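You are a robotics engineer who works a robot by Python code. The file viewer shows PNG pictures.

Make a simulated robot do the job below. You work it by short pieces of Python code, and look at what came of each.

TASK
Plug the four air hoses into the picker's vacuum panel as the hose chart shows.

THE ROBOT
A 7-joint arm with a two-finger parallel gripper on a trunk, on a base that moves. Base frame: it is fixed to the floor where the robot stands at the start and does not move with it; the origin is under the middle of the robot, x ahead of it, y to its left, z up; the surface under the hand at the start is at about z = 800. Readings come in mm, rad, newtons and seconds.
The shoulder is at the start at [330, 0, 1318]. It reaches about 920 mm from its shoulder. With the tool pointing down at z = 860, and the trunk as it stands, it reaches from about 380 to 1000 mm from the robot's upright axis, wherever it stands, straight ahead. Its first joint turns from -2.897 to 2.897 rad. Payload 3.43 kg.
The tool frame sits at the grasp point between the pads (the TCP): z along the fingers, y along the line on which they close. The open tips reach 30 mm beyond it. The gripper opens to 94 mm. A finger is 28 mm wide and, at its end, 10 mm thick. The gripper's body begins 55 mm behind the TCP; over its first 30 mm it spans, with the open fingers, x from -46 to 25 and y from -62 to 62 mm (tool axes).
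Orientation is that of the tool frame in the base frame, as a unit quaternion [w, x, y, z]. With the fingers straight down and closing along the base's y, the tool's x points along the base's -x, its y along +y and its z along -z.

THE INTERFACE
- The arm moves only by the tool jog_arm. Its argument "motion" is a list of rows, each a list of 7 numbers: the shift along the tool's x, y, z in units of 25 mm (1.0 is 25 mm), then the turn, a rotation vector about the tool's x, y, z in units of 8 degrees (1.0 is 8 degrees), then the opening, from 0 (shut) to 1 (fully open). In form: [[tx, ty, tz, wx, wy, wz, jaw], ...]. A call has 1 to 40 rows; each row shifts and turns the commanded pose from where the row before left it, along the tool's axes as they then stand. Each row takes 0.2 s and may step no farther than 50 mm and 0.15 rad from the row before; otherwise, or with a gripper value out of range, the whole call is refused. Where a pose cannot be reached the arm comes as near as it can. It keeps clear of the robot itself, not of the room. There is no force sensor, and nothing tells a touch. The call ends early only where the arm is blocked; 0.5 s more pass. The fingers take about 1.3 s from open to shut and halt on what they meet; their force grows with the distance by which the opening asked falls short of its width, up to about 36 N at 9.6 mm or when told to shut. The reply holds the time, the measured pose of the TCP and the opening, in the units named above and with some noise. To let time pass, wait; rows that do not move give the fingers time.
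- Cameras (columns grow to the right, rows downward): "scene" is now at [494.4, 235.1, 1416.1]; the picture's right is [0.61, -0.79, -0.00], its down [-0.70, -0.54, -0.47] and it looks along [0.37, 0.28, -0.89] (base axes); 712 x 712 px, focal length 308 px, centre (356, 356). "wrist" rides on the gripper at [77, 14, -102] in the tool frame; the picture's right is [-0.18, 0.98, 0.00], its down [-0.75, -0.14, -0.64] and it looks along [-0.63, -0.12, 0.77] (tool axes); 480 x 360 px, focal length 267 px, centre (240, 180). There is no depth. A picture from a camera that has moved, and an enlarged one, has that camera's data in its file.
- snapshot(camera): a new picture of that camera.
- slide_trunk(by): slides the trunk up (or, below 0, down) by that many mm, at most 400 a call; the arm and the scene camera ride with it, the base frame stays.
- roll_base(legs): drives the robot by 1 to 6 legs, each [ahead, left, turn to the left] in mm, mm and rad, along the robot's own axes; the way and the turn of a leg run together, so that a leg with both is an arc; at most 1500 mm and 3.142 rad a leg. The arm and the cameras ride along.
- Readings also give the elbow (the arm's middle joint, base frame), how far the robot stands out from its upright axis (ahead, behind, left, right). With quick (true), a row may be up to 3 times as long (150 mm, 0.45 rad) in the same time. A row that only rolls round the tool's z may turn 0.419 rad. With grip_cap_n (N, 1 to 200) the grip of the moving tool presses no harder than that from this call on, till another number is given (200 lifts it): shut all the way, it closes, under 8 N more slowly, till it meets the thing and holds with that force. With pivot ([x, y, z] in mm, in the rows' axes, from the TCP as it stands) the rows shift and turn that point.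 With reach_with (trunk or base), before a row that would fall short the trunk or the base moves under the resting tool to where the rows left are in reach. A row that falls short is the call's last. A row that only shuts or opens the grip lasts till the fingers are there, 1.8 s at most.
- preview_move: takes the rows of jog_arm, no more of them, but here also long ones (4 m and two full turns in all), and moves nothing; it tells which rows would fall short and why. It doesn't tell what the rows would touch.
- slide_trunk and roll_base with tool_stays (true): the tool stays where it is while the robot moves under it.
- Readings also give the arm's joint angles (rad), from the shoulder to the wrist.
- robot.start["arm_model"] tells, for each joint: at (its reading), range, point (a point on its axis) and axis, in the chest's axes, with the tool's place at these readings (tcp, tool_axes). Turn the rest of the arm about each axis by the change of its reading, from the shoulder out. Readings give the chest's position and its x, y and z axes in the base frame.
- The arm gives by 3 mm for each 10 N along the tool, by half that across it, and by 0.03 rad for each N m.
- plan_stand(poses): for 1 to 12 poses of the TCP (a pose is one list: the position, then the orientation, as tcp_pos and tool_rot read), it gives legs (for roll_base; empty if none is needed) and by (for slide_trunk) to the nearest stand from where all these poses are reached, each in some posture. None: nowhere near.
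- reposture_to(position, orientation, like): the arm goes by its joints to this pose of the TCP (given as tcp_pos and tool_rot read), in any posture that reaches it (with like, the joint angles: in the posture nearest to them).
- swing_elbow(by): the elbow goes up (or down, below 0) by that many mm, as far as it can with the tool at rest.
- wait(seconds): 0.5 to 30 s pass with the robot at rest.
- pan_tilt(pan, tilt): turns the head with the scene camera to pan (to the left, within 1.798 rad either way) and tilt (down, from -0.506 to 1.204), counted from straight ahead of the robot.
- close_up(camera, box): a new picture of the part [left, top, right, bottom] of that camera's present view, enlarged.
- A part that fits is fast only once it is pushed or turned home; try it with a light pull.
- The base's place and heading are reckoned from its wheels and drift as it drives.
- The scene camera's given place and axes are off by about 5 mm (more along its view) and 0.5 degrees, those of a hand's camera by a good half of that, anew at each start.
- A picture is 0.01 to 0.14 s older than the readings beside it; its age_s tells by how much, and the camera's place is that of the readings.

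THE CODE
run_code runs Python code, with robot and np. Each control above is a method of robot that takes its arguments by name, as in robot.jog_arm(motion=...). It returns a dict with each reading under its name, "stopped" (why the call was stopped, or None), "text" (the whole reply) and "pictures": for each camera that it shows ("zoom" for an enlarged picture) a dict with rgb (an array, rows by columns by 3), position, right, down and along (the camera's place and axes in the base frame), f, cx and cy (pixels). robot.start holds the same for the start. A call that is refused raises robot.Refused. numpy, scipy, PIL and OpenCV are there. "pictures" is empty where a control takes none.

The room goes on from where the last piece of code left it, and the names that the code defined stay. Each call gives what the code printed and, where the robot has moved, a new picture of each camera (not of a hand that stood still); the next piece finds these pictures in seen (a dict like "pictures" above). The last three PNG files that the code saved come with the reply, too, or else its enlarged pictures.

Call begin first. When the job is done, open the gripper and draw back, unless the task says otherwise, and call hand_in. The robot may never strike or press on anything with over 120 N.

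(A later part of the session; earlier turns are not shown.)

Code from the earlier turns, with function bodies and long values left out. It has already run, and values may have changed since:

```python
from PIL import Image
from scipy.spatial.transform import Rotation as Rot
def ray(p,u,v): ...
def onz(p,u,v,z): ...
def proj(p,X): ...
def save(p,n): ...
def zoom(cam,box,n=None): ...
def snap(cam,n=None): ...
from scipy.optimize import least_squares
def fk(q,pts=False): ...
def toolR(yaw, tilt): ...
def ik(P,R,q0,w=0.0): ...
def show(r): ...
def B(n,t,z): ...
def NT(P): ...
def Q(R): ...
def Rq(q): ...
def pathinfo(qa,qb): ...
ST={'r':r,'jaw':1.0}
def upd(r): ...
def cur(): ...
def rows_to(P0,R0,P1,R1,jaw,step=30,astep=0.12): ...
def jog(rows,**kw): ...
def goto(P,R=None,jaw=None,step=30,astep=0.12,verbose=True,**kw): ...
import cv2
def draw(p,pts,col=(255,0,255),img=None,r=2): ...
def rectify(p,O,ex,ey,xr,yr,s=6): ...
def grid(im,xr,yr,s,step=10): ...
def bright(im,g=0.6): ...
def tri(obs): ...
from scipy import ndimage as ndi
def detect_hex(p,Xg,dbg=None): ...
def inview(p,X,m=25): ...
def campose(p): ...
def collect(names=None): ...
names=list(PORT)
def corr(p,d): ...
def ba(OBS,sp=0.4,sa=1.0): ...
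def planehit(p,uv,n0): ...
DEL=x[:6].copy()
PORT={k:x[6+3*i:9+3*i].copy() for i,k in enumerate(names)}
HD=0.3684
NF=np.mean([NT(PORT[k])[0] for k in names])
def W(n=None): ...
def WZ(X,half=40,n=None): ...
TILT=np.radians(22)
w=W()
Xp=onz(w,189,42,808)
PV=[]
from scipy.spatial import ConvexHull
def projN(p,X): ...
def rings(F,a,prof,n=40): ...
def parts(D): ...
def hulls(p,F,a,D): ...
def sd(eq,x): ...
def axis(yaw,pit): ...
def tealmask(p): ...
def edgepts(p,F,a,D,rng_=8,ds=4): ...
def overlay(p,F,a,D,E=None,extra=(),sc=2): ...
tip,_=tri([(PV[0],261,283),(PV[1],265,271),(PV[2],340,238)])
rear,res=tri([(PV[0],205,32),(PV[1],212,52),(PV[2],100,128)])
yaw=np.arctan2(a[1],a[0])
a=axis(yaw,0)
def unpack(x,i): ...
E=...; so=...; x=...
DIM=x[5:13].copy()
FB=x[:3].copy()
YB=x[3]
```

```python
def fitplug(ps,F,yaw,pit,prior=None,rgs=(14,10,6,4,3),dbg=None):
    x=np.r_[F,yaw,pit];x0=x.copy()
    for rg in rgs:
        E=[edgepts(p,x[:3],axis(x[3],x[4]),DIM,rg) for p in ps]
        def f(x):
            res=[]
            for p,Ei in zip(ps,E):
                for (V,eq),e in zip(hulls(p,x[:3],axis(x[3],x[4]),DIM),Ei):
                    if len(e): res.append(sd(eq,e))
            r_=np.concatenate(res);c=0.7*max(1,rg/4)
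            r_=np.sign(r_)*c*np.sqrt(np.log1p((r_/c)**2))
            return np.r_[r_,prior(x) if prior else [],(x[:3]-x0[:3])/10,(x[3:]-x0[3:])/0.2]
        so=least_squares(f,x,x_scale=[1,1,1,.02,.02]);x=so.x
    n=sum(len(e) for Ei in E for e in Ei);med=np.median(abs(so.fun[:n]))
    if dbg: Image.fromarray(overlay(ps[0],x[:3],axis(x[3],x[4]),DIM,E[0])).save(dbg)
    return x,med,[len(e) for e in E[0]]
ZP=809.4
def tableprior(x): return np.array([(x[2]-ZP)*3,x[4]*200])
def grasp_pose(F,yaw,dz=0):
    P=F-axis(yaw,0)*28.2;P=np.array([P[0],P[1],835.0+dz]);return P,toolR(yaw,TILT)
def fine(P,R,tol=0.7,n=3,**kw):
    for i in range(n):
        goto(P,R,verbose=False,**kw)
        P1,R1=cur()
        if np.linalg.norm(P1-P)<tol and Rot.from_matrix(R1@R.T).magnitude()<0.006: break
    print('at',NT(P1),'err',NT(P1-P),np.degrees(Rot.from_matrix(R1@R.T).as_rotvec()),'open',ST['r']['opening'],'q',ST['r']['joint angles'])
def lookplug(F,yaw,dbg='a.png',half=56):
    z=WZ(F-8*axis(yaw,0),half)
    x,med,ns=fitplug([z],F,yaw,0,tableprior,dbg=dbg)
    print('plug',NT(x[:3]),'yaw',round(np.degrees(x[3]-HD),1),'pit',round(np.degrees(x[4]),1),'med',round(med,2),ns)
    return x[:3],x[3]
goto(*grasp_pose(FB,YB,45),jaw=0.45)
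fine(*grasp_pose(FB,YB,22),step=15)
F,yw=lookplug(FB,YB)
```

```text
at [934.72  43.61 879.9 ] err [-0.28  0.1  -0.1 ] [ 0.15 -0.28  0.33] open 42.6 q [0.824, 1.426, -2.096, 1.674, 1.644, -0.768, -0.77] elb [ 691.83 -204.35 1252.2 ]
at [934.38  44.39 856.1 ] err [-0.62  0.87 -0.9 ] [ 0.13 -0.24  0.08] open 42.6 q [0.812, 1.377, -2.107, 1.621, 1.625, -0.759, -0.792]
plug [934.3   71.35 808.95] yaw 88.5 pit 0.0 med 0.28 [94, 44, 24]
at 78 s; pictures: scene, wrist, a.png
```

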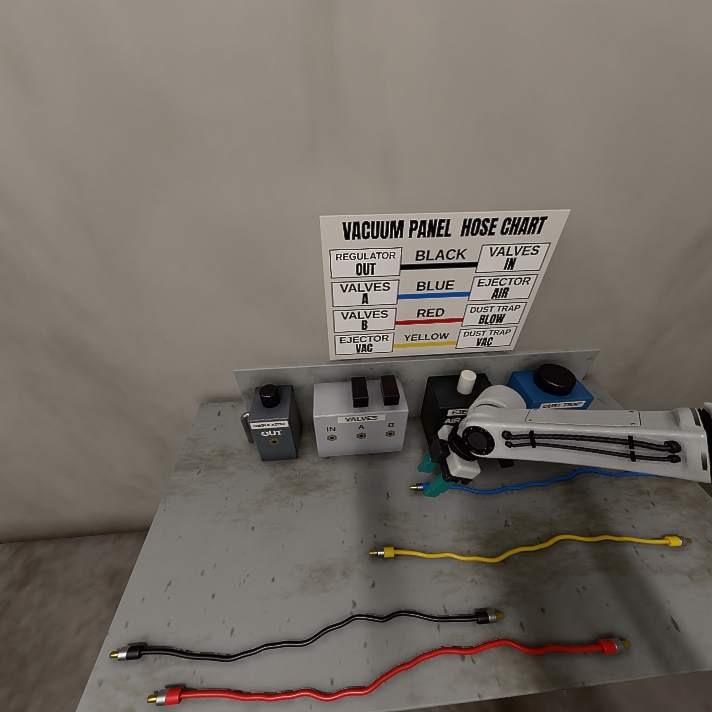

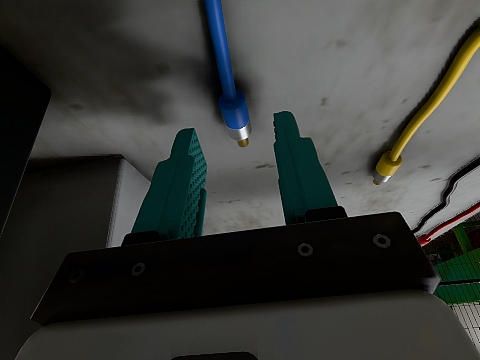

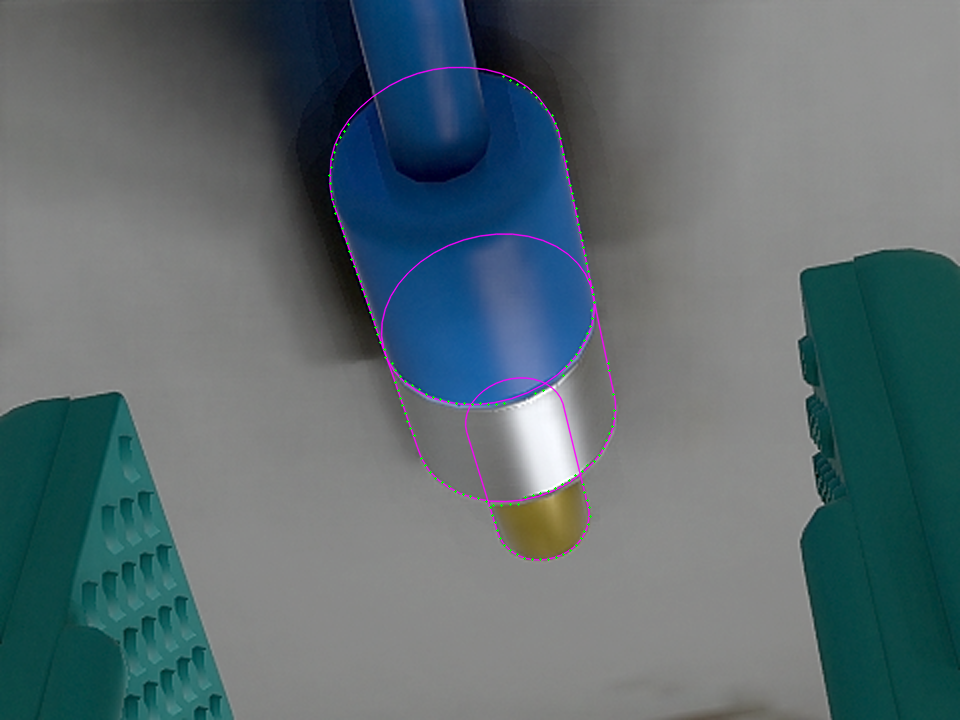

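```python
goto(*grasp_pose(F,yw,4),step=8)
fine(*grasp_pose(F,yw,0),step=4,n=2)
F1,yw1=lookplug(F,yw,dbg=None)
def setjaw(j,**kw):
    ST['jaw']=j; r=jog([[0,0,0,0,0,0,j]]+[[0,0,0,0,0,0,j]]*2,**kw); print('opening',r['opening'],NT(cur()[0])); return r
setjaw(0.0)
F2,yw2=lookplug(F1,yw1,dbg='a.png')
robot.pan_tilt(pan=-0.2,tilt=0.95)
def SZ(X,half=60,n=None):
    s=snap('scene');u,v=proj(s,X);u=np.clip(u,half,712-half);v=np.clip(v,half,712-half)
    return zoom('scene',[u-half,v-half,u+half,v+half],n)
SZ(F2,50,'b.png');
```

```text
at [933.07  42.11 838.3 ] err [-0.5  -1.06 -0.7 ] [ 0.06 -0.19  0.19] open 42.6 q [0.805, 1.344, -2.115, 1.585, 1.614, -0.75, -0.812] elb [ 692.14 -191.61 1221.4 ]
at [933.27  42.35 834.  ] err [-0.3  -0.81 -1.  ] [-0.02  0.05 -0.28] open 42.6 q [0.801, 1.333, -2.117, 1.573, 1.609, -0.747, -0.808]
plug [936.38  72.56 808.35] yaw 88.1 pit -0.3 med 0.4 [102, 48, 19]
opening 14.9 [935.05  41.13 833.7 ]
plug [935.75  73.88 809.2 ] yaw 87.8 pit 0.1 med 0.43 [51, 22, 5]
at 82 s; pictures: scene, wrist, a.png, b.png
```

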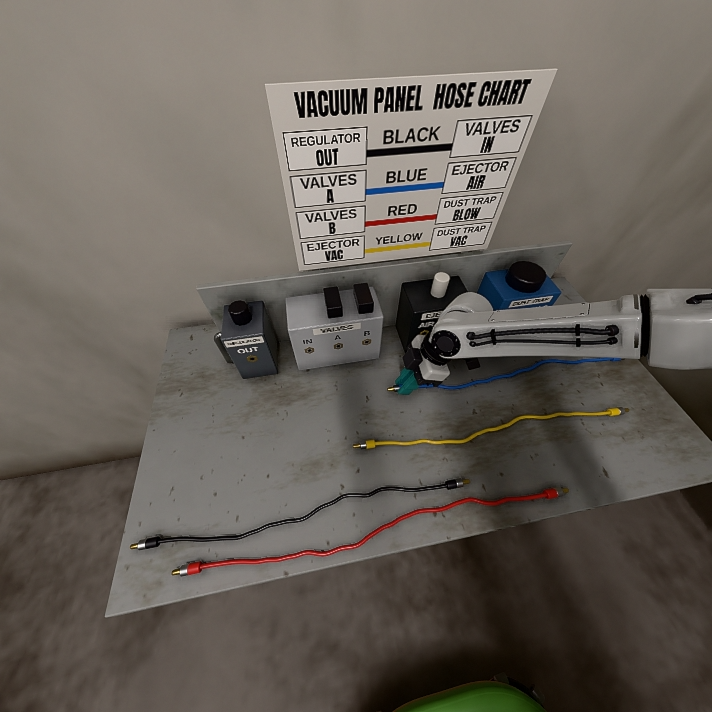

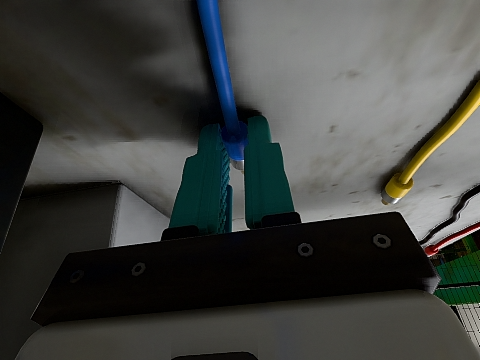

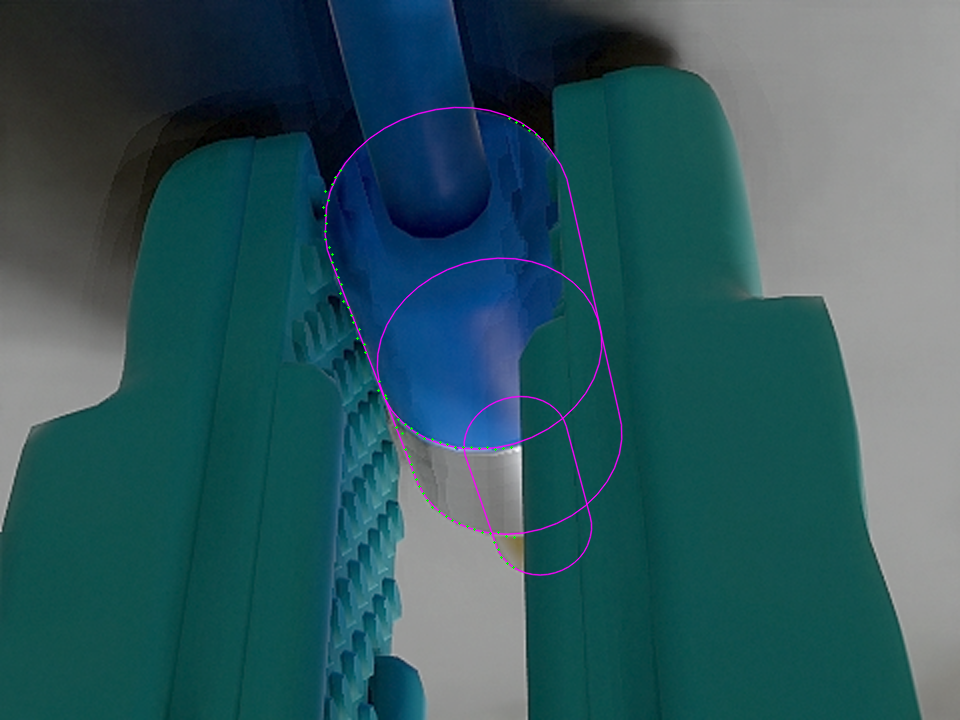

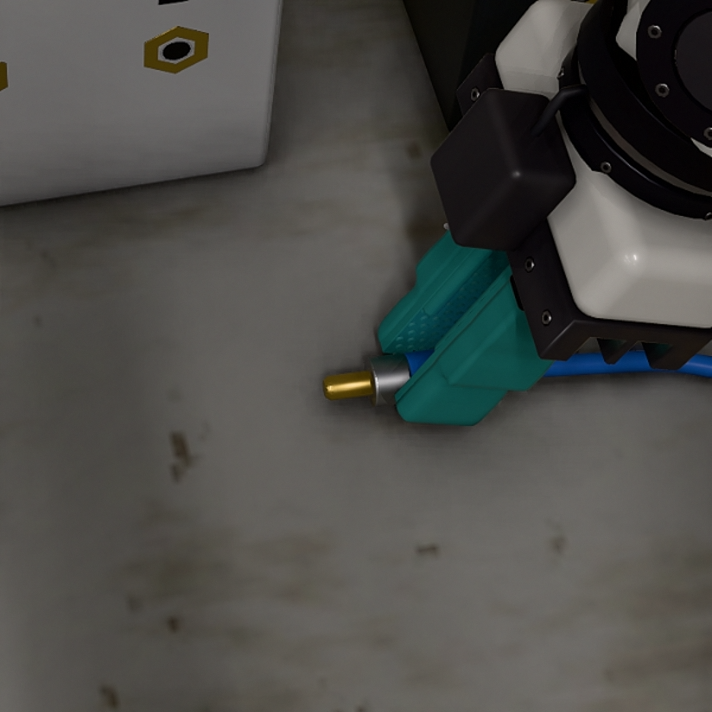

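```python
def tocam(p,X): o,Rc=campose(p);return Rc.T@(X-o)
def fromcam(p,x): o,Rc=campose(p);return o+Rc@x
w=W();P,R=cur()
# camera in the tool frame
o,Rc=campose(w);print('cam in tool',R.T@(o-P));print(R.T@Rc)
TC_o=R.T@(o-P);TC_R=R.T@Rc
G=dict(F=tocam(w,F2),a=Rc.T@axis(yw2,0))
print('plug in tool',TC_o+TC_R@G['F'],TC_R@G['a'])
def tool_for(Fw,yaw,pit=0):
    # tool pose that puts the held plug's face at Fw, its axis along yaw
    Ft=TC_o+TC_R@G['F'];at=TC_R@G['a']
    R0=toolR(yaw,TILT);a0=R0@at;a1=axis(yaw,pit);c=np.cross(a0,a1)
    R1=Rot.from_rotvec(c/max(np.linalg.norm(c),1e-9)*np.arcsin(np.linalg.norm(c))).as_matrix()@R0
    return Fw-R1@Ft,R1
goto(P+[0,0,70],step=15)
goto(*tool_for(B(950,150,885),HD+np.radians(45)),step=20,astep=0.1)
goto(*tool_for(PORT['A']-B(45,0,0),HD),step=20,astep=0.1)
for i in range(4):
    r=upd(robot.wait(seconds=0.5));z=corr(zoom('wrist',[300,100,400,175]),DEL)
    print(NT(cur()[0]),NT(z['position']),np.round(NT(z['along'])*1e3,1),r['chest position'], None if i==0 else np.array(cv2.phaseCorrelate(z0.mean(2),z['rgb'].mean(2))[0]))
    if i==0: z0=z['rgb']
w=W();WZ(fromcam(w,G['F']),48,'a.png');SZ(fromcam(w,G['F']),50,'b.png');
```

```text
cam in tool [  76.98   16.86 -103.58]
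[[-0.19 -0.75 -0.63]
 [ 0.98 -0.15 -0.12]
 [-0.   -0.64  0.77]]
plug in tool [-21.12   0.51  35.03] [-0.93 -0.    0.38]
at [934.64  41.18 906.2 ] err [-0.41  0.05  2.5 ] [0. 0. 0.] open 14.9 q [0.848, 1.471, -2.063, 1.726, 1.663, -0.794, -0.74] elb [ 689.89 -210.47 1264.2 ]
at [927.53 126.89 908.1 ] err [ 0.23  0.52 -1.4 ] [-0.08  0.29  0.16] open 14.9 q [0.808, 1.339, -2.075, 1.929, 0.925, -0.871, 0.606] elb [ 693.36 -193.16 1219.  ]
at [952.6  183.24 899.4 ] err [ 0.85  0.93 -0.81] [ 0.1  -0.16 -0.09] open 14.9 q [0.593, 1.126, -1.906, 1.796, 0.66, -1.306, 1.44] elb [ 713.37 -113.84 1151.  ]
[952.32 183.35 899.5 ] [838.3  199.63 965.3 ] [ 874.8 -114.3 -470.8] [375.5, 185.6, 1317.9] None
[952.42 183.31 899.5 ] [838.3  199.63 965.4 ] [ 874.8 -114.2 -470.8] [375.5, 185.6, 1317.9] [-0.01 -0.23]
[952.42 183.31 899.5 ] [838.3  199.63 965.4 ] [ 874.8 -114.2 -470.8] [375.5, 185.6, 1317.9] [ 0.1  -0.22]
[952.42 183.31 899.5 ] [838.3  199.63 965.4 ] [ 874.8 -114.2 -470.8] [375.5, 185.6, 1317.9] [ 0.05 -0.16]
at 90 s; pictures: scene, wrist, a.png, b.png
```

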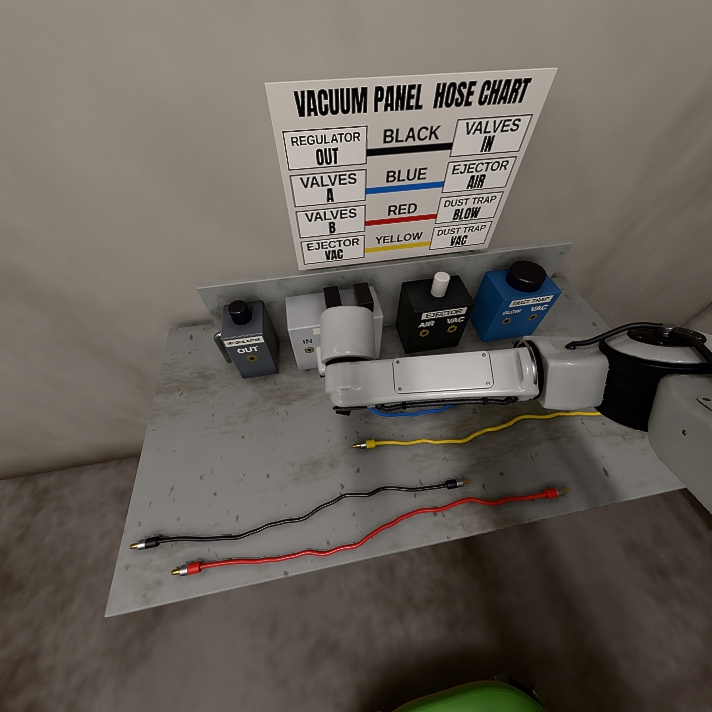

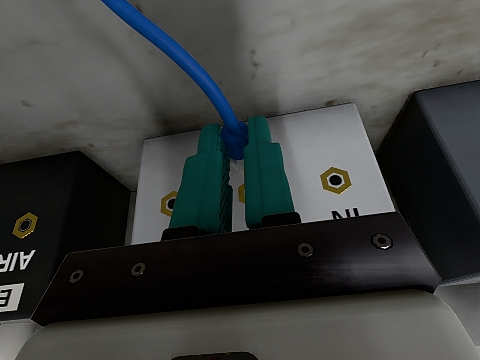

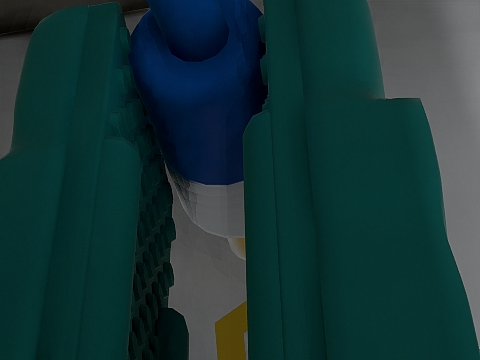

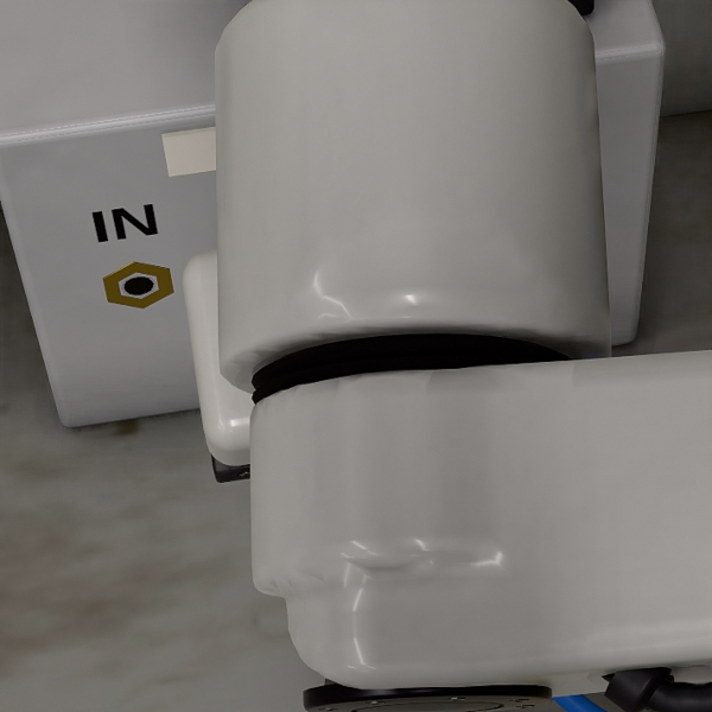

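```python
EN,ET,EZ=B(1,0,0),B(0,1,0),np.array([0,0,1.])
for k in names:
    v=NT(PORT[k]);PORT[k]=B(NF,v[1],875.85)
HEX=[11.95,6.6]
def hexV(X,R): 
    th=np.radians(90+60*np.arange(6));return X+R*(np.outer(np.cos(th),ET)+np.outer(np.sin(th),EZ))
def goldness(p):
    if 'gold' not in p:
        im=cv2.GaussianBlur(p['rgb'].astype(np.float32),(0,0),0.8);r,g,b=im[...,0],im[...,1],im[...,2]
        p['gold']=np.minimum(r,g*1.25)-b;p['teal']=tealmask(p)
        p['goldm']=(r>b*1.5+4)&(g>b*1.3+3)&(g>0.62*r)&(g<1.0*r)&(r>18)
        p['lum']=im.mean(2)
    return p['gold']
def hexedges(p,pc,X,rg,excl=None):
    goldness(p);out=[];im=p['rgb'].astype(np.float32);im=cv2.GaussianBlur(im,(0,0),0.8)
    for ri,R in enumerate(HEX):
        V=projN(pc,hexV(X,R));c=V.mean(0)
        for j in range(6):
            a,b=V[j],V[(j+1)%6];d=b-a;L=np.linalg.norm(d);nr=np.array([d[1],-d[0]])/L
            if nr@(a-c)<0: nr=-nr
            if ri==1: nr=-nr
            x=a+np.outer(np.linspace(0.15,0.85,8 if ri==0 else 5),d)
            t=np.arange(-rg-3,rg+3.01,0.25);S=x[:,None]+nr*t[None,:,None]-0.5
            ins=(S[...,0]>1).all(1)&(S[...,0]<im.shape[1]-2).all(1)&(S[...,1]>1).all(1)&(S[...,1]<im.shape[0]-2).all(1)
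            gm=ndi.map_coordinates(p['goldm'].astype(np.float32),[S[...,1],S[...,0]],order=1)
            col=np.stack([ndi.map_coordinates(im[...,i],[S[...,1],S[...,0]],order=1) for i in range(3)],-1)
            for i in np.nonzero(ins)[0]:
                cr=np.nonzero((gm[i,:-1]>=0.5)&(gm[i,1:]<0.5))[0];cr=cr[(cr>=12)&(cr<len(t)-13)]
                if not len(cr): continue
                k=cr[np.argmin(abs(t[cr]))]
                if gm[i,k-12:k-4].min()<0.5 or gm[i,k+5:k+13].max()>0.5: continue
                c0,c1=col[i,k-12],col[i,k+12];u=(col[i,k-12:k+13]-c0)@(c1-c0)/max((c1-c0)@(c1-c0),1e-6)
                tt=t[k-12]+0.25*(np.clip(1-u,0,1).sum()-0.5);e=x[i]+nr*tt
                if p['teal'][int(e[1]),int(e[0])]: continue
                if excl is not None and any(sd(eq,e[None])[0]<4 for _,eq in excl): continue
                out.append((ri,j,e))
    return out
def hexres(pc,X,E,HX=None):
    HX=HX or HEX;V=[projN(pc,hexV(X,R)) for R in HX];r=[]
    for ri,j,e in E:
        a,b=V[ri][j],V[ri][(j+1)%6];d=b-a;r.append((d[0]*(e-a)[1]-d[1]*(e-a)[0])/np.linalg.norm(d))
    return np.array(r)
def localize(held=True,dbg=None,maxd=330,fitR=False):
    w=W();Z=[]
    for k,X in PORT.items():
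        if inview(w,X,12) and np.linalg.norm(X-w['position'])<maxd:
            u,v=proj(w,X);u=round(np.clip(u,40,440));v=round(np.clip(v,30,330))
            Z.append((k,corr(zoom('wrist',[u-40,v-30,u+40,v+30]),DEL)))
    d=np.zeros(6)
    for rg in (14,8,4):
        E=[hexedges(z,corr(z,d),PORT[k],rg,hulls(z,fromcam(z,G['F']),campose(z)[1]@G['a'],DIM) if held else None) for k,z in Z]
        def f(d):
            r_=np.concatenate([hexres(corr(z,d[:6]),PORT[k],e,list(d[6:]) if fitR else None) for (k,z),e in zip(Z,E)]+[np.zeros(0)]);c=max(0.8,rg/4)
            return np.r_[np.sign(r_)*c*np.sqrt(np.log1p((r_/c)**2))/1.5,d[:3]/1.0,d[3:6]/2.0]
        so=least_squares(f,np.r_[d,HEX] if fitR else d);d=so.x[:6]
    if fitR: print('hexR',so.x[6:])
    n=sum(len(e) for e in E)
    info='d %s med %.2f %s'%(d,np.median(abs(so.fun[:n]))*1.5 if n else -1,{k:len(e) for (k,z),e in zip(Z,E)})
    if dbg:
        ims=[]
        for (k,z),e in zip(Z,E):
            im=bright(z['rgb'],0.7)
            for R in HEX: cv2.polylines(im,[((projN(corr(z,d),hexV(PORT[k],R))-0.5)*16).astype(np.int32)],True,(0,255,255),1,cv2.LINE_AA,4)
            for _,_,q in e: cv2.circle(im,(int(q[0]),int(q[1])),1,(255,0,0),-1)
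            ims.append(im)
        if len(ims)%2: ims.append(ims[0]*0)
        Image.fromarray(np.concatenate([np.concatenate(ims[i:i+2],1) for i in range(0,len(ims),2)],0)).save(dbg)
    return corr(w,d),info
def inhand(dbg=None,soft=1.0):
    w=W();z=WZ(fromcam(w,G['F'])-8*(campose(w)[1]@G['a']),48);o,Rc=campose(z)
    F0=fromcam(z,G['F']);a0=Rc@G['a'];Rt=Rc@TC_R.T;ty=Rt[:,1]
    def prior(x):
        a=axis(x[3],x[4]);g=x[:3]-20*a
        return np.array([(g-(F0-20*a0))@ty*6,a@ty*200,*((g-(F0-20*a0))*3/soft),*((a-a0)*100/soft)])
    x,med,ns=fitplug([z],F0,np.arctan2(a0[1],a0[0]),np.arcsin(a0[2]),prior,rgs=(10,6,4,3),dbg=dbg)
    Fc=tocam(z,x[:3]);ac=Rc.T@axis(x[3],x[4]);at=TC_R@ac
    print('in hand',TC_o+TC_R@Fc,'tilt',round(np.degrees(np.arcsin(at[2])),1),'yaw',round(np.degrees(np.arcsin(at[1])),1),'med',round(med,2),ns)
    return dict(F=Fc,a=ac)
def offset(k,dbg=None):
    w,info=localize(dbg=dbg);a=campose(w)[1]@G['a'];F=fromcam(w,G['F']);tip=F+DIM[5]*a
    e=NT(tip-PORT[k]);an=NT(a)
    print('tip-port',e,'axis yaw %.1f pit %.1f'%(np.degrees(np.arctan2(an[1],an[0])),np.degrees(np.arcsin(an[2]))),info)
    return e,a
G1=inhand('b.png')
print(localize(dbg='a.png',fitR=True)[1])
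```

```text
in hand [-21.21   0.49  34.85] tilt 21.1 yaw -0.1 med 0.6 [49, 26, 6]
hexR [12.03  6.81]
d [ 0.13  0.53 -0.12 -0.41  0.03  0.64] med 0.15 {'IN': 78, 'A': 17, 'B': 42, 'AIR': 72}
at 90 s; pictures: b.png, a.png
```

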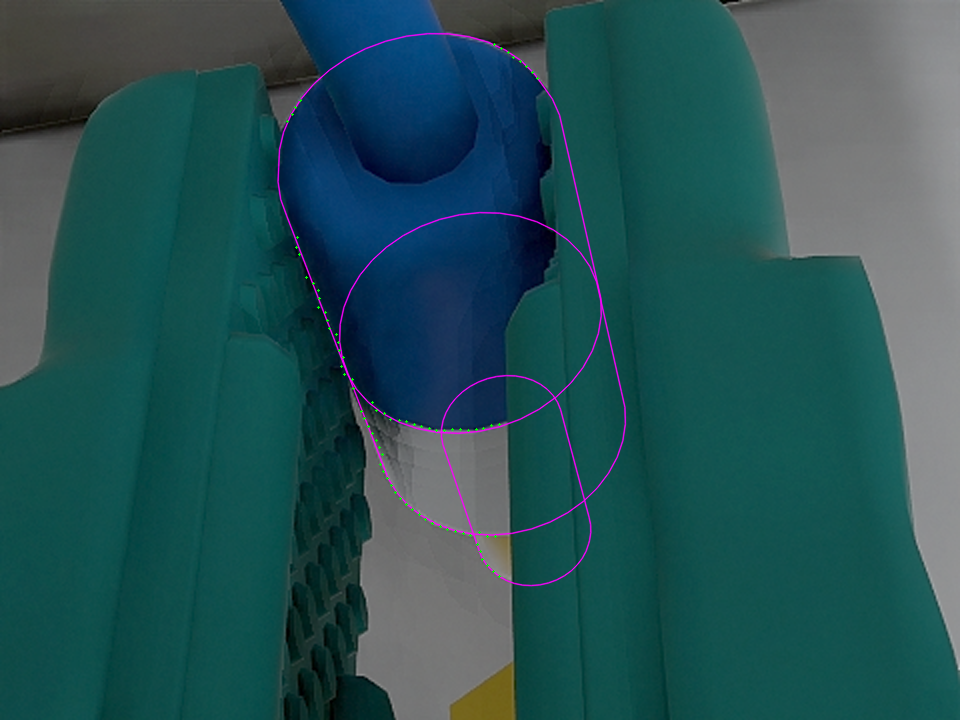

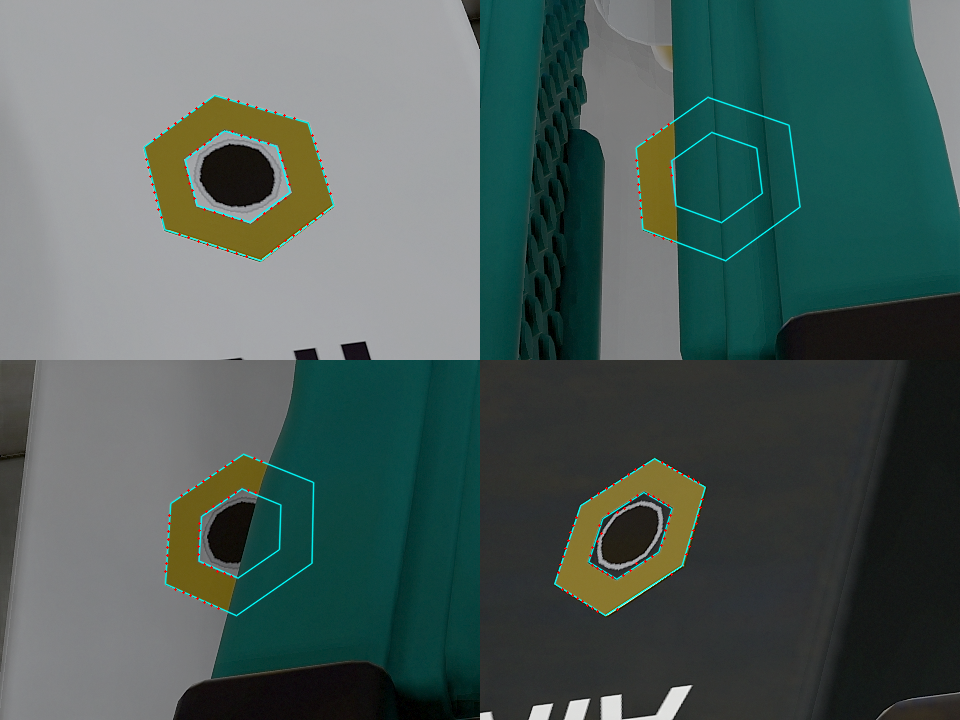

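```python
HEX=[12.03,6.81];G=G1
def rel(dn,step=10,rot=None,**kw):
    P,R=cur();R1=R if rot is None else Rot.from_rotvec(rot).as_matrix()@R
    return jog(rows_to(P,R,P+B(*dn),R1,ST['jaw'],step),**kw)
def align(k,gap=4,tol=0.25,n=5,aim=(0,0)):
    for i in range(n):
        e,a=offset(k);d=np.array([-gap,aim[0],aim[1]])-e;c=np.cross(a,EN)
        if abs(d[0])<1.0 and np.hypot(d[1],d[2])<tol and np.linalg.norm(c)<0.012: break
        if i==n-1: break
        rot=None
        if np.linalg.norm(c)>0.008:
            rot=c;P,R=cur();tipv=R@(TC_o+TC_R@(G['F']+DIM[5]*G['a']));d=d-NT(np.cross(c,tipv))
        rel(d,rot=rot,step=8)
    return e
align('A',gap=12,n=2)
G=inhand('b.png')
align('A',gap=4)
```

```text
tip-port [-33.27   1.22  -0.81] axis yaw 0.1 pit 1.1 d [ 0.13  0.52 -0.13 -0.48  0.05  0.67] med 0.15 {'IN': 78, 'A': 17, 'B': 42, 'AIR': 74}
tip-port [-12.44   1.2    0.09] axis yaw 0.0 pit 0.2 d [ 0.89 -0.76  0.5   0.4   1.15  1.42] med 0.14 {'IN': 78, 'A': 26, 'B': 78}
in hand [-21.43   0.49  34.9 ] tilt 20.6 yaw -0.1 med 0.57 [49, 27, 6]
tip-port [-12.21   1.22   0.25] axis yaw 0.1 pit 0.7 d [ 0.89 -0.76  0.5   0.4   1.18  1.43] med 0.14 {'IN': 78, 'A': 26, 'B': 78}
tip-port [-4.88 -0.8  -0.1 ] axis yaw 0.1 pit -0.0 d [-0.53 -1.13 -1.07  0.2  -0.41 -0.04] med 0.18 {'IN': 78, 'A': 19, 'B': 78}
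tip-port [-2.67 -0.68  0.04] axis yaw 0.1 pit 0.1 d [ 0.37 -0.84 -0.25  0.57  1.06  0.5 ] med 0.17 {'IN': 78, 'A': 20, 'B': 78}
tip-port [-3.62 -0.22 -0.13] axis yaw 0.1 pit 0.2 d [ 0.01 -0.21  0.05 -0.21  0.79 -1.44] med 0.17 {'IN': 78, 'A': 21, 'B': 78}
tip-port [-4.11  0.56  0.08] axis yaw 0.1 pit 0.2 d [ 0.19  0.9   1.1  -0.48  1.97  0.69] med 0.17 {'IN': 78, 'A': 22, 'B': 78}
at 93 s; pictures: scene, wrist, b.png
```

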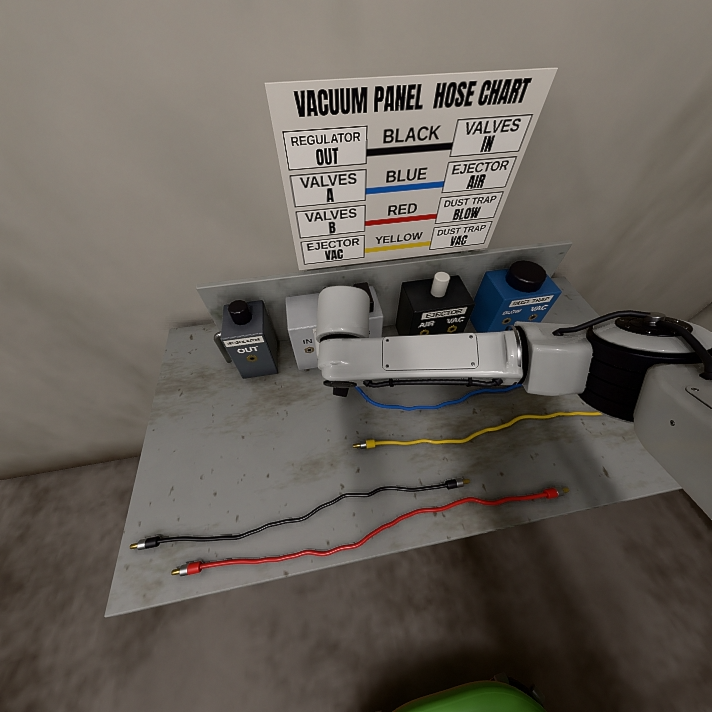

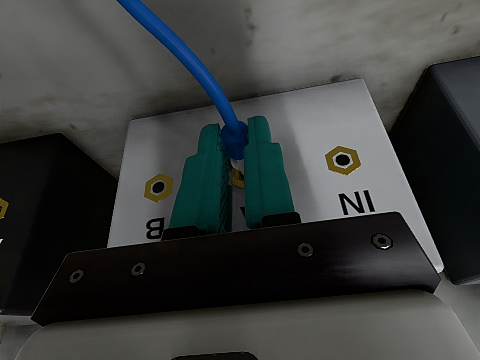

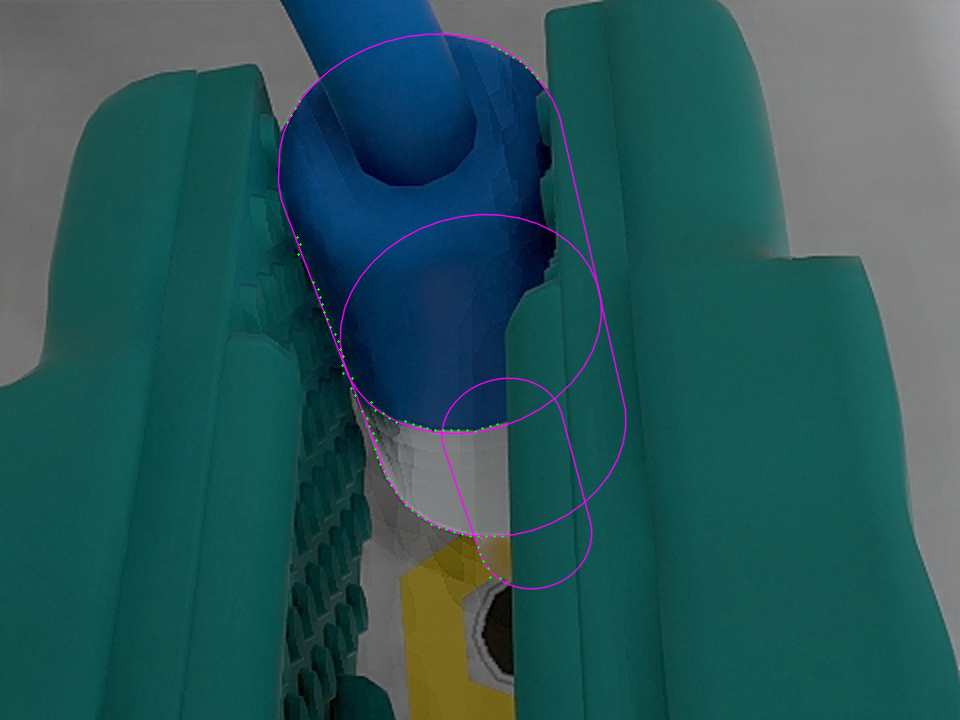

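```python
rel([8,-0.4,0],step=3);G=inhand();e,a=offset('A')
if e[0]>2:
    rel([6,-0.5*e[1],-0.5*e[2]],step=3);G=inhand('b.png');e,a=offset('A')
```

```text
in hand [-21.48   0.4   35.07] tilt 20.4 yaw -0.1 med 0.41 [50, 26, 6]
tip-port [ 2.34 -0.12  0.26] axis yaw 0.1 pit 0.4 d [ 0.49 -0.26 -0.36 -0.12  0.29 -0.97] med 0.17 {'IN': 78, 'A': 21, 'B': 78}
in hand [-21.55   0.36  35.11] tilt 19.7 yaw -0.1 med 0.43 [48, 26, 4]
tip-port [ 7.69 -0.15  0.06] axis yaw 0.1 pit 0.8 d [ 0.52 -0.34 -1.36  0.17  1.7   0.14] med 0.19 {'IN': 78, 'A': 10, 'B': 78}
at 95 s; pictures: scene, wrist, b.png
```

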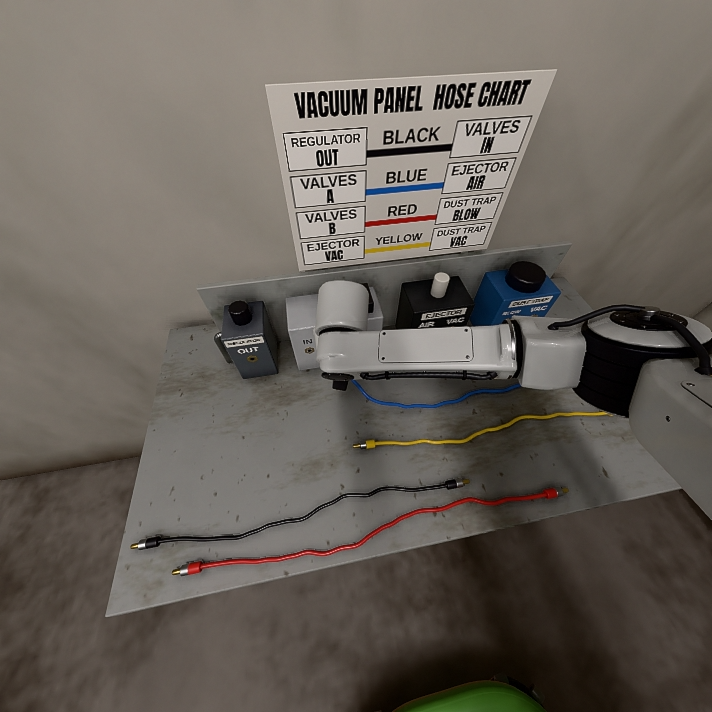

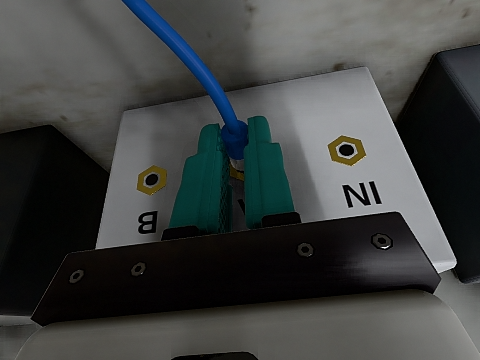

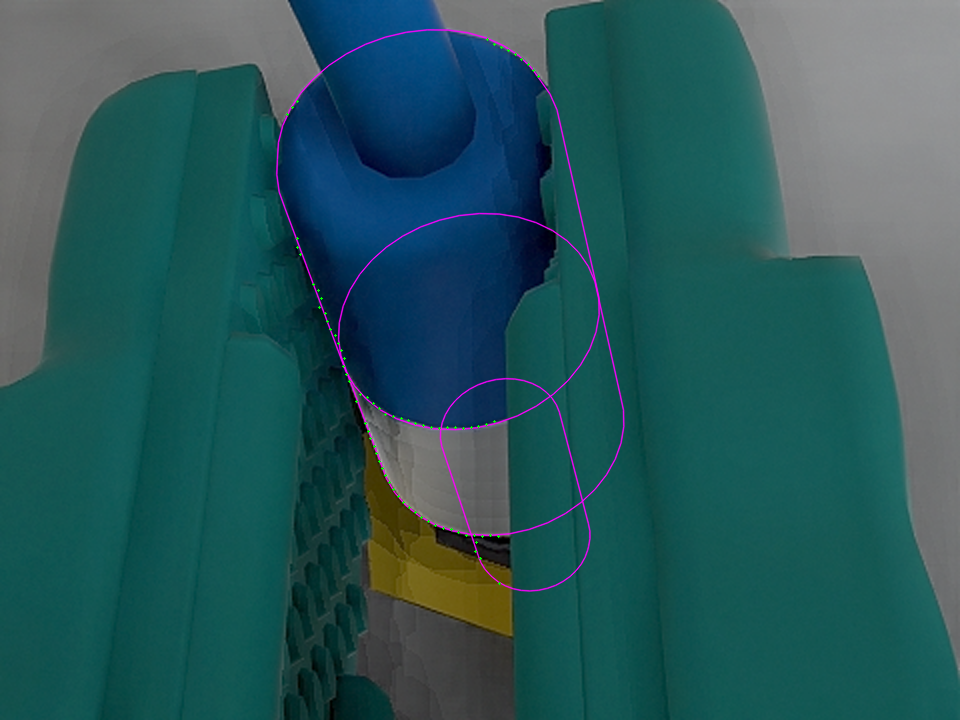

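```python
_edgepts=edgepts
NOPIN=[False]
def edgepts(p,F,a,D,rng_=8,ds=4):
    o=_edgepts(p,F,a,D,rng_,ds)
    if NOPIN[0]: o[2]=o[2][:0]
    return o
NOPIN[0]=True
for i in range(3):
    rel([4,0,0],step=2);G=inhand('b.png');e,a=offset('A')
```

```text
in hand [-21.51   0.3   35.05] tilt 18.8 yaw -0.2 med 0.43 [50, 25, 0]
tip-port [ 9.81 -0.21 -0.08] axis yaw 0.1 pit 1.5 d [ 0.78 -0.29 -0.41 -0.24  0.26  1.12] med 0.22 {'IN': 78, 'A': 10, 'B': 78}
in hand [-21.24   0.25  34.96] tilt 18.0 yaw -0.2 med 0.27 [55, 28, 0]
tip-port [12.63 -0.25 -0.17] axis yaw -0.1 pit 2.2 d [-0.07 -0.55 -0.24  0.2   0.18  0.7 ] med 0.19 {'IN': 78, 'A': 8, 'B': 78}
in hand [-21.08   0.21  34.89] tilt 17.2 yaw -0.2 med 0.41 [49, 29, 0]
tip-port [15.42 -0.27 -0.09] axis yaw -0.0 pit 2.9 d [ 0.49  0.76  0.4  -1.25  0.4  -1.82] med 0.24 {'IN': 78, 'A': 2, 'B': 78}
at 97 s; pictures: scene, wrist, b.png
```

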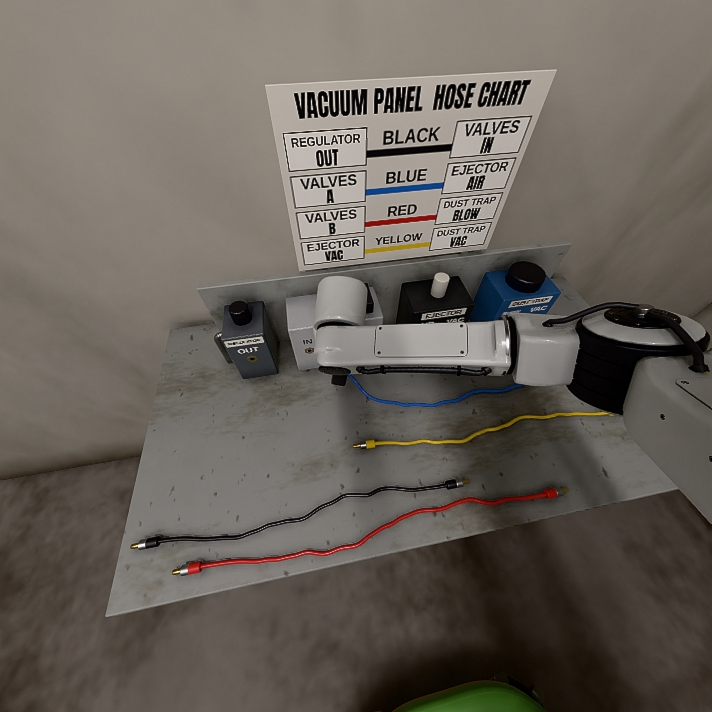

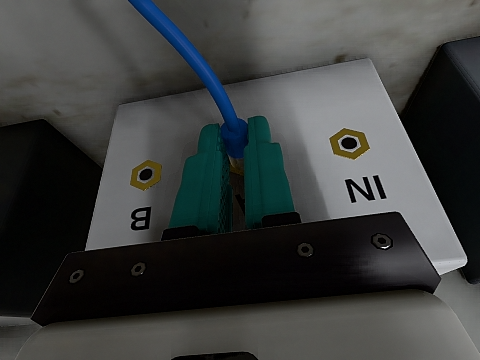

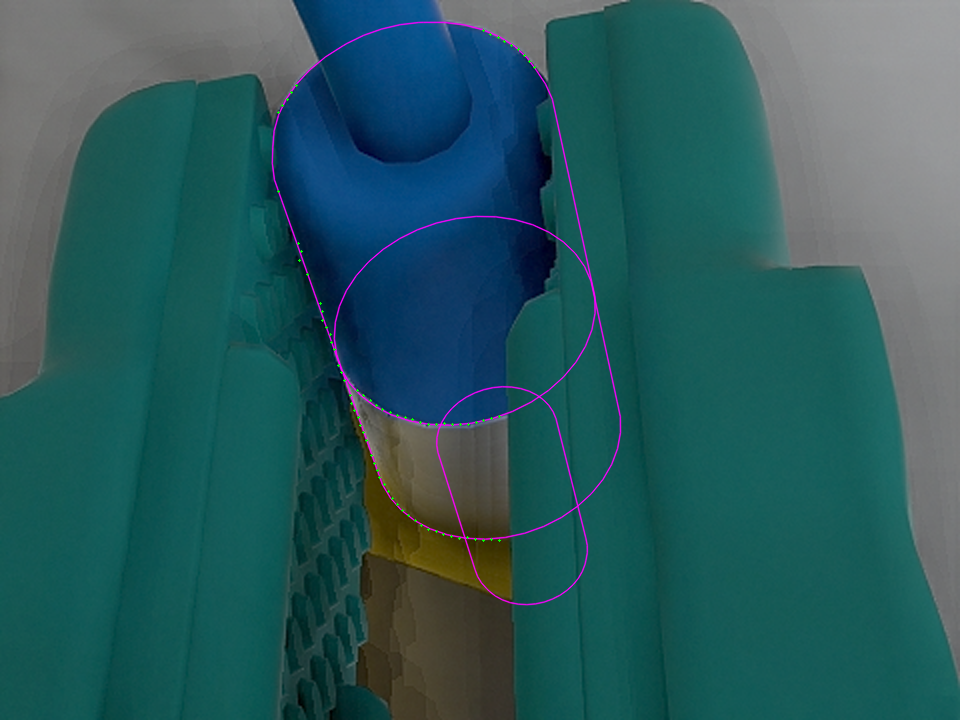

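```python
rel([3,0,1.0],step=1.5);G=inhand();e,a=offset('A')
rel([-8,0,0],step=3);G=inhand();e,a=offset('A')
rel([-3,0,0],step=1.5);G=inhand('b.png');e,a=offset('A')
```

```text
in hand [-20.9    0.19  35.07] tilt 17.3 yaw -0.1 med 0.37 [49, 26, 0]
tip-port [15.79 -0.21 -0.34] axis yaw -0.1 pit 1.8 d [-0.54 -0.85  0.38 -0.61  0.64 -1.47] med 0.24 {'IN': 78, 'A': 0, 'B': 78}
in hand [-20.71   0.15  35.53] tilt 18.3 yaw -0.1 med 0.41 [52, 30, 0]
tip-port [16.01 -0.29 -0.28] axis yaw -0.0 pit 2.0 d [0.5  0.09 0.45 0.01 0.25 1.46] med 0.21 {'IN': 78, 'A': 0, 'B': 78}
in hand [-20.67   0.19  35.79] tilt 18.9 yaw -0.1 med 0.4 [50, 30, 0]
tip-port [16.03 -0.34 -0.4 ] axis yaw 0.1 pit 1.7 d [ 0.63  0.11  0.01 -0.07  0.2   0.87] med 0.23 {'IN': 78, 'A': 0, 'B': 78}
at 100 s; pictures: scene, wrist, b.png
```

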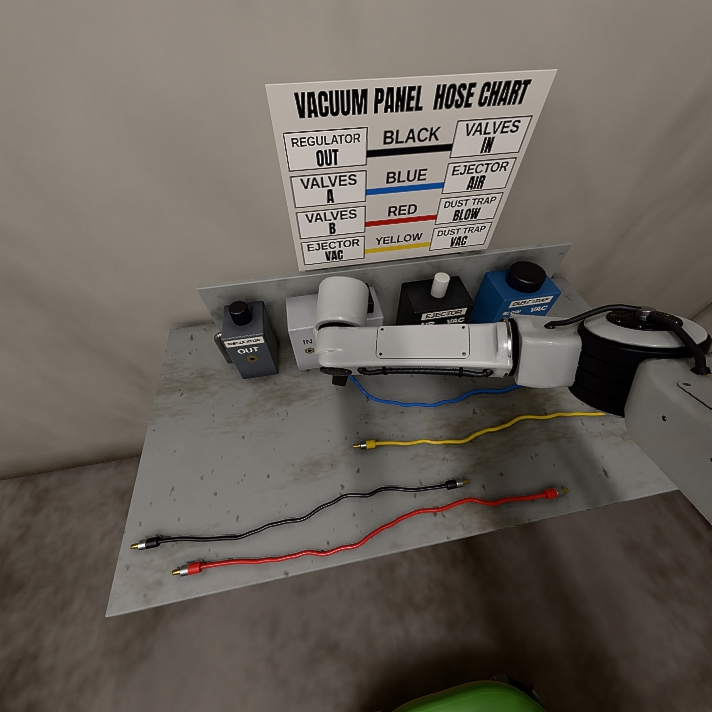

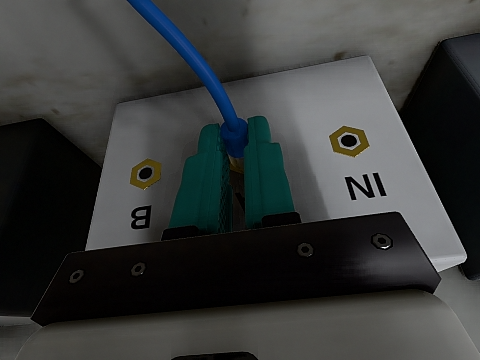

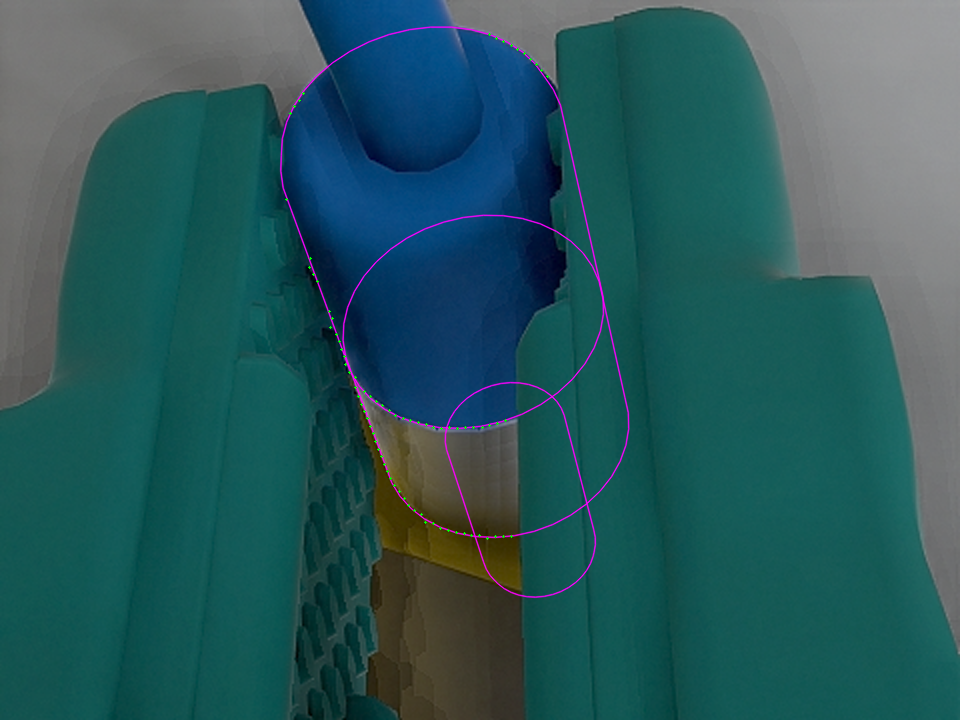

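```python
rel([2,0,0],step=2)
setjaw(0.36)
def release_back():
    P,R=cur();goto(P+B(-22,0,45),step=15,verbose=False);goto(P+B(-70,0,100),verbose=False)
def checkseat(k,dbg='a.png'):
    w,info=localize(held=False)
    z=WZ(PORT[k]-B(12,0,0),48);o,Rc=campose(w);z.update(position=o,right=Rc[:,0],down=Rc[:,1],along=Rc[:,2])
    NOPIN[0]=True
    def prior(x): return np.array([NT(x[:3]-PORT[k])[1]*2,NT(x[:3]-PORT[k])[2]*2])
    x,med,ns=fitplug([z],PORT[k].copy(),HD,0,prior,dbg=dbg);NOPIN[0]=False
    print(k,'face-port',NT(x[:3]-PORT[k]),'yaw %.1f pit %.1f med %.2f'%(np.degrees(x[3]-HD),np.degrees(x[4]),med),ns,info)
checkseat('A',None)
release_back()
goto(B(900,60,980),toolR(HD+np.radians(30),TILT),jaw=0.6)
checkseat('A')
SZ(PORT['A'],40,'b.png');
```

```text
opening 33.2 [1002.65  181.82  903.4 ]
A face-port [ 0.89 -0.16 -0.36] yaw 0.8 pit 1.3 med 0.45 [119, 59, 0] d [ 0.65  0.46  0.38 -0.78  0.83  0.15] med 0.22 {'IN': 78, 'A': 35, 'B': 78}
at [898.43  60.94 981.  ] err [-1.57  0.94  1.  ] [ 0.23 -0.01  0.01] open 56.4 q [1.047, 1.344, -1.944, 2.183, 0.894, -1.121, 0.792] elb [ 631.19 -253.41 1224.7 ]
A face-port [ 5.43 -0.41 -0.38] yaw -13.4 pit 9.8 med 0.55 [15, 28, 0] d [-0.7   0.06 -0.76 -1.54 -2.1   2.75] med 0.17 {'B': 78, 'AIR': 78, 'EVAC': 77}
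at 105 s; pictures: scene, wrist, a.png, b.png
```

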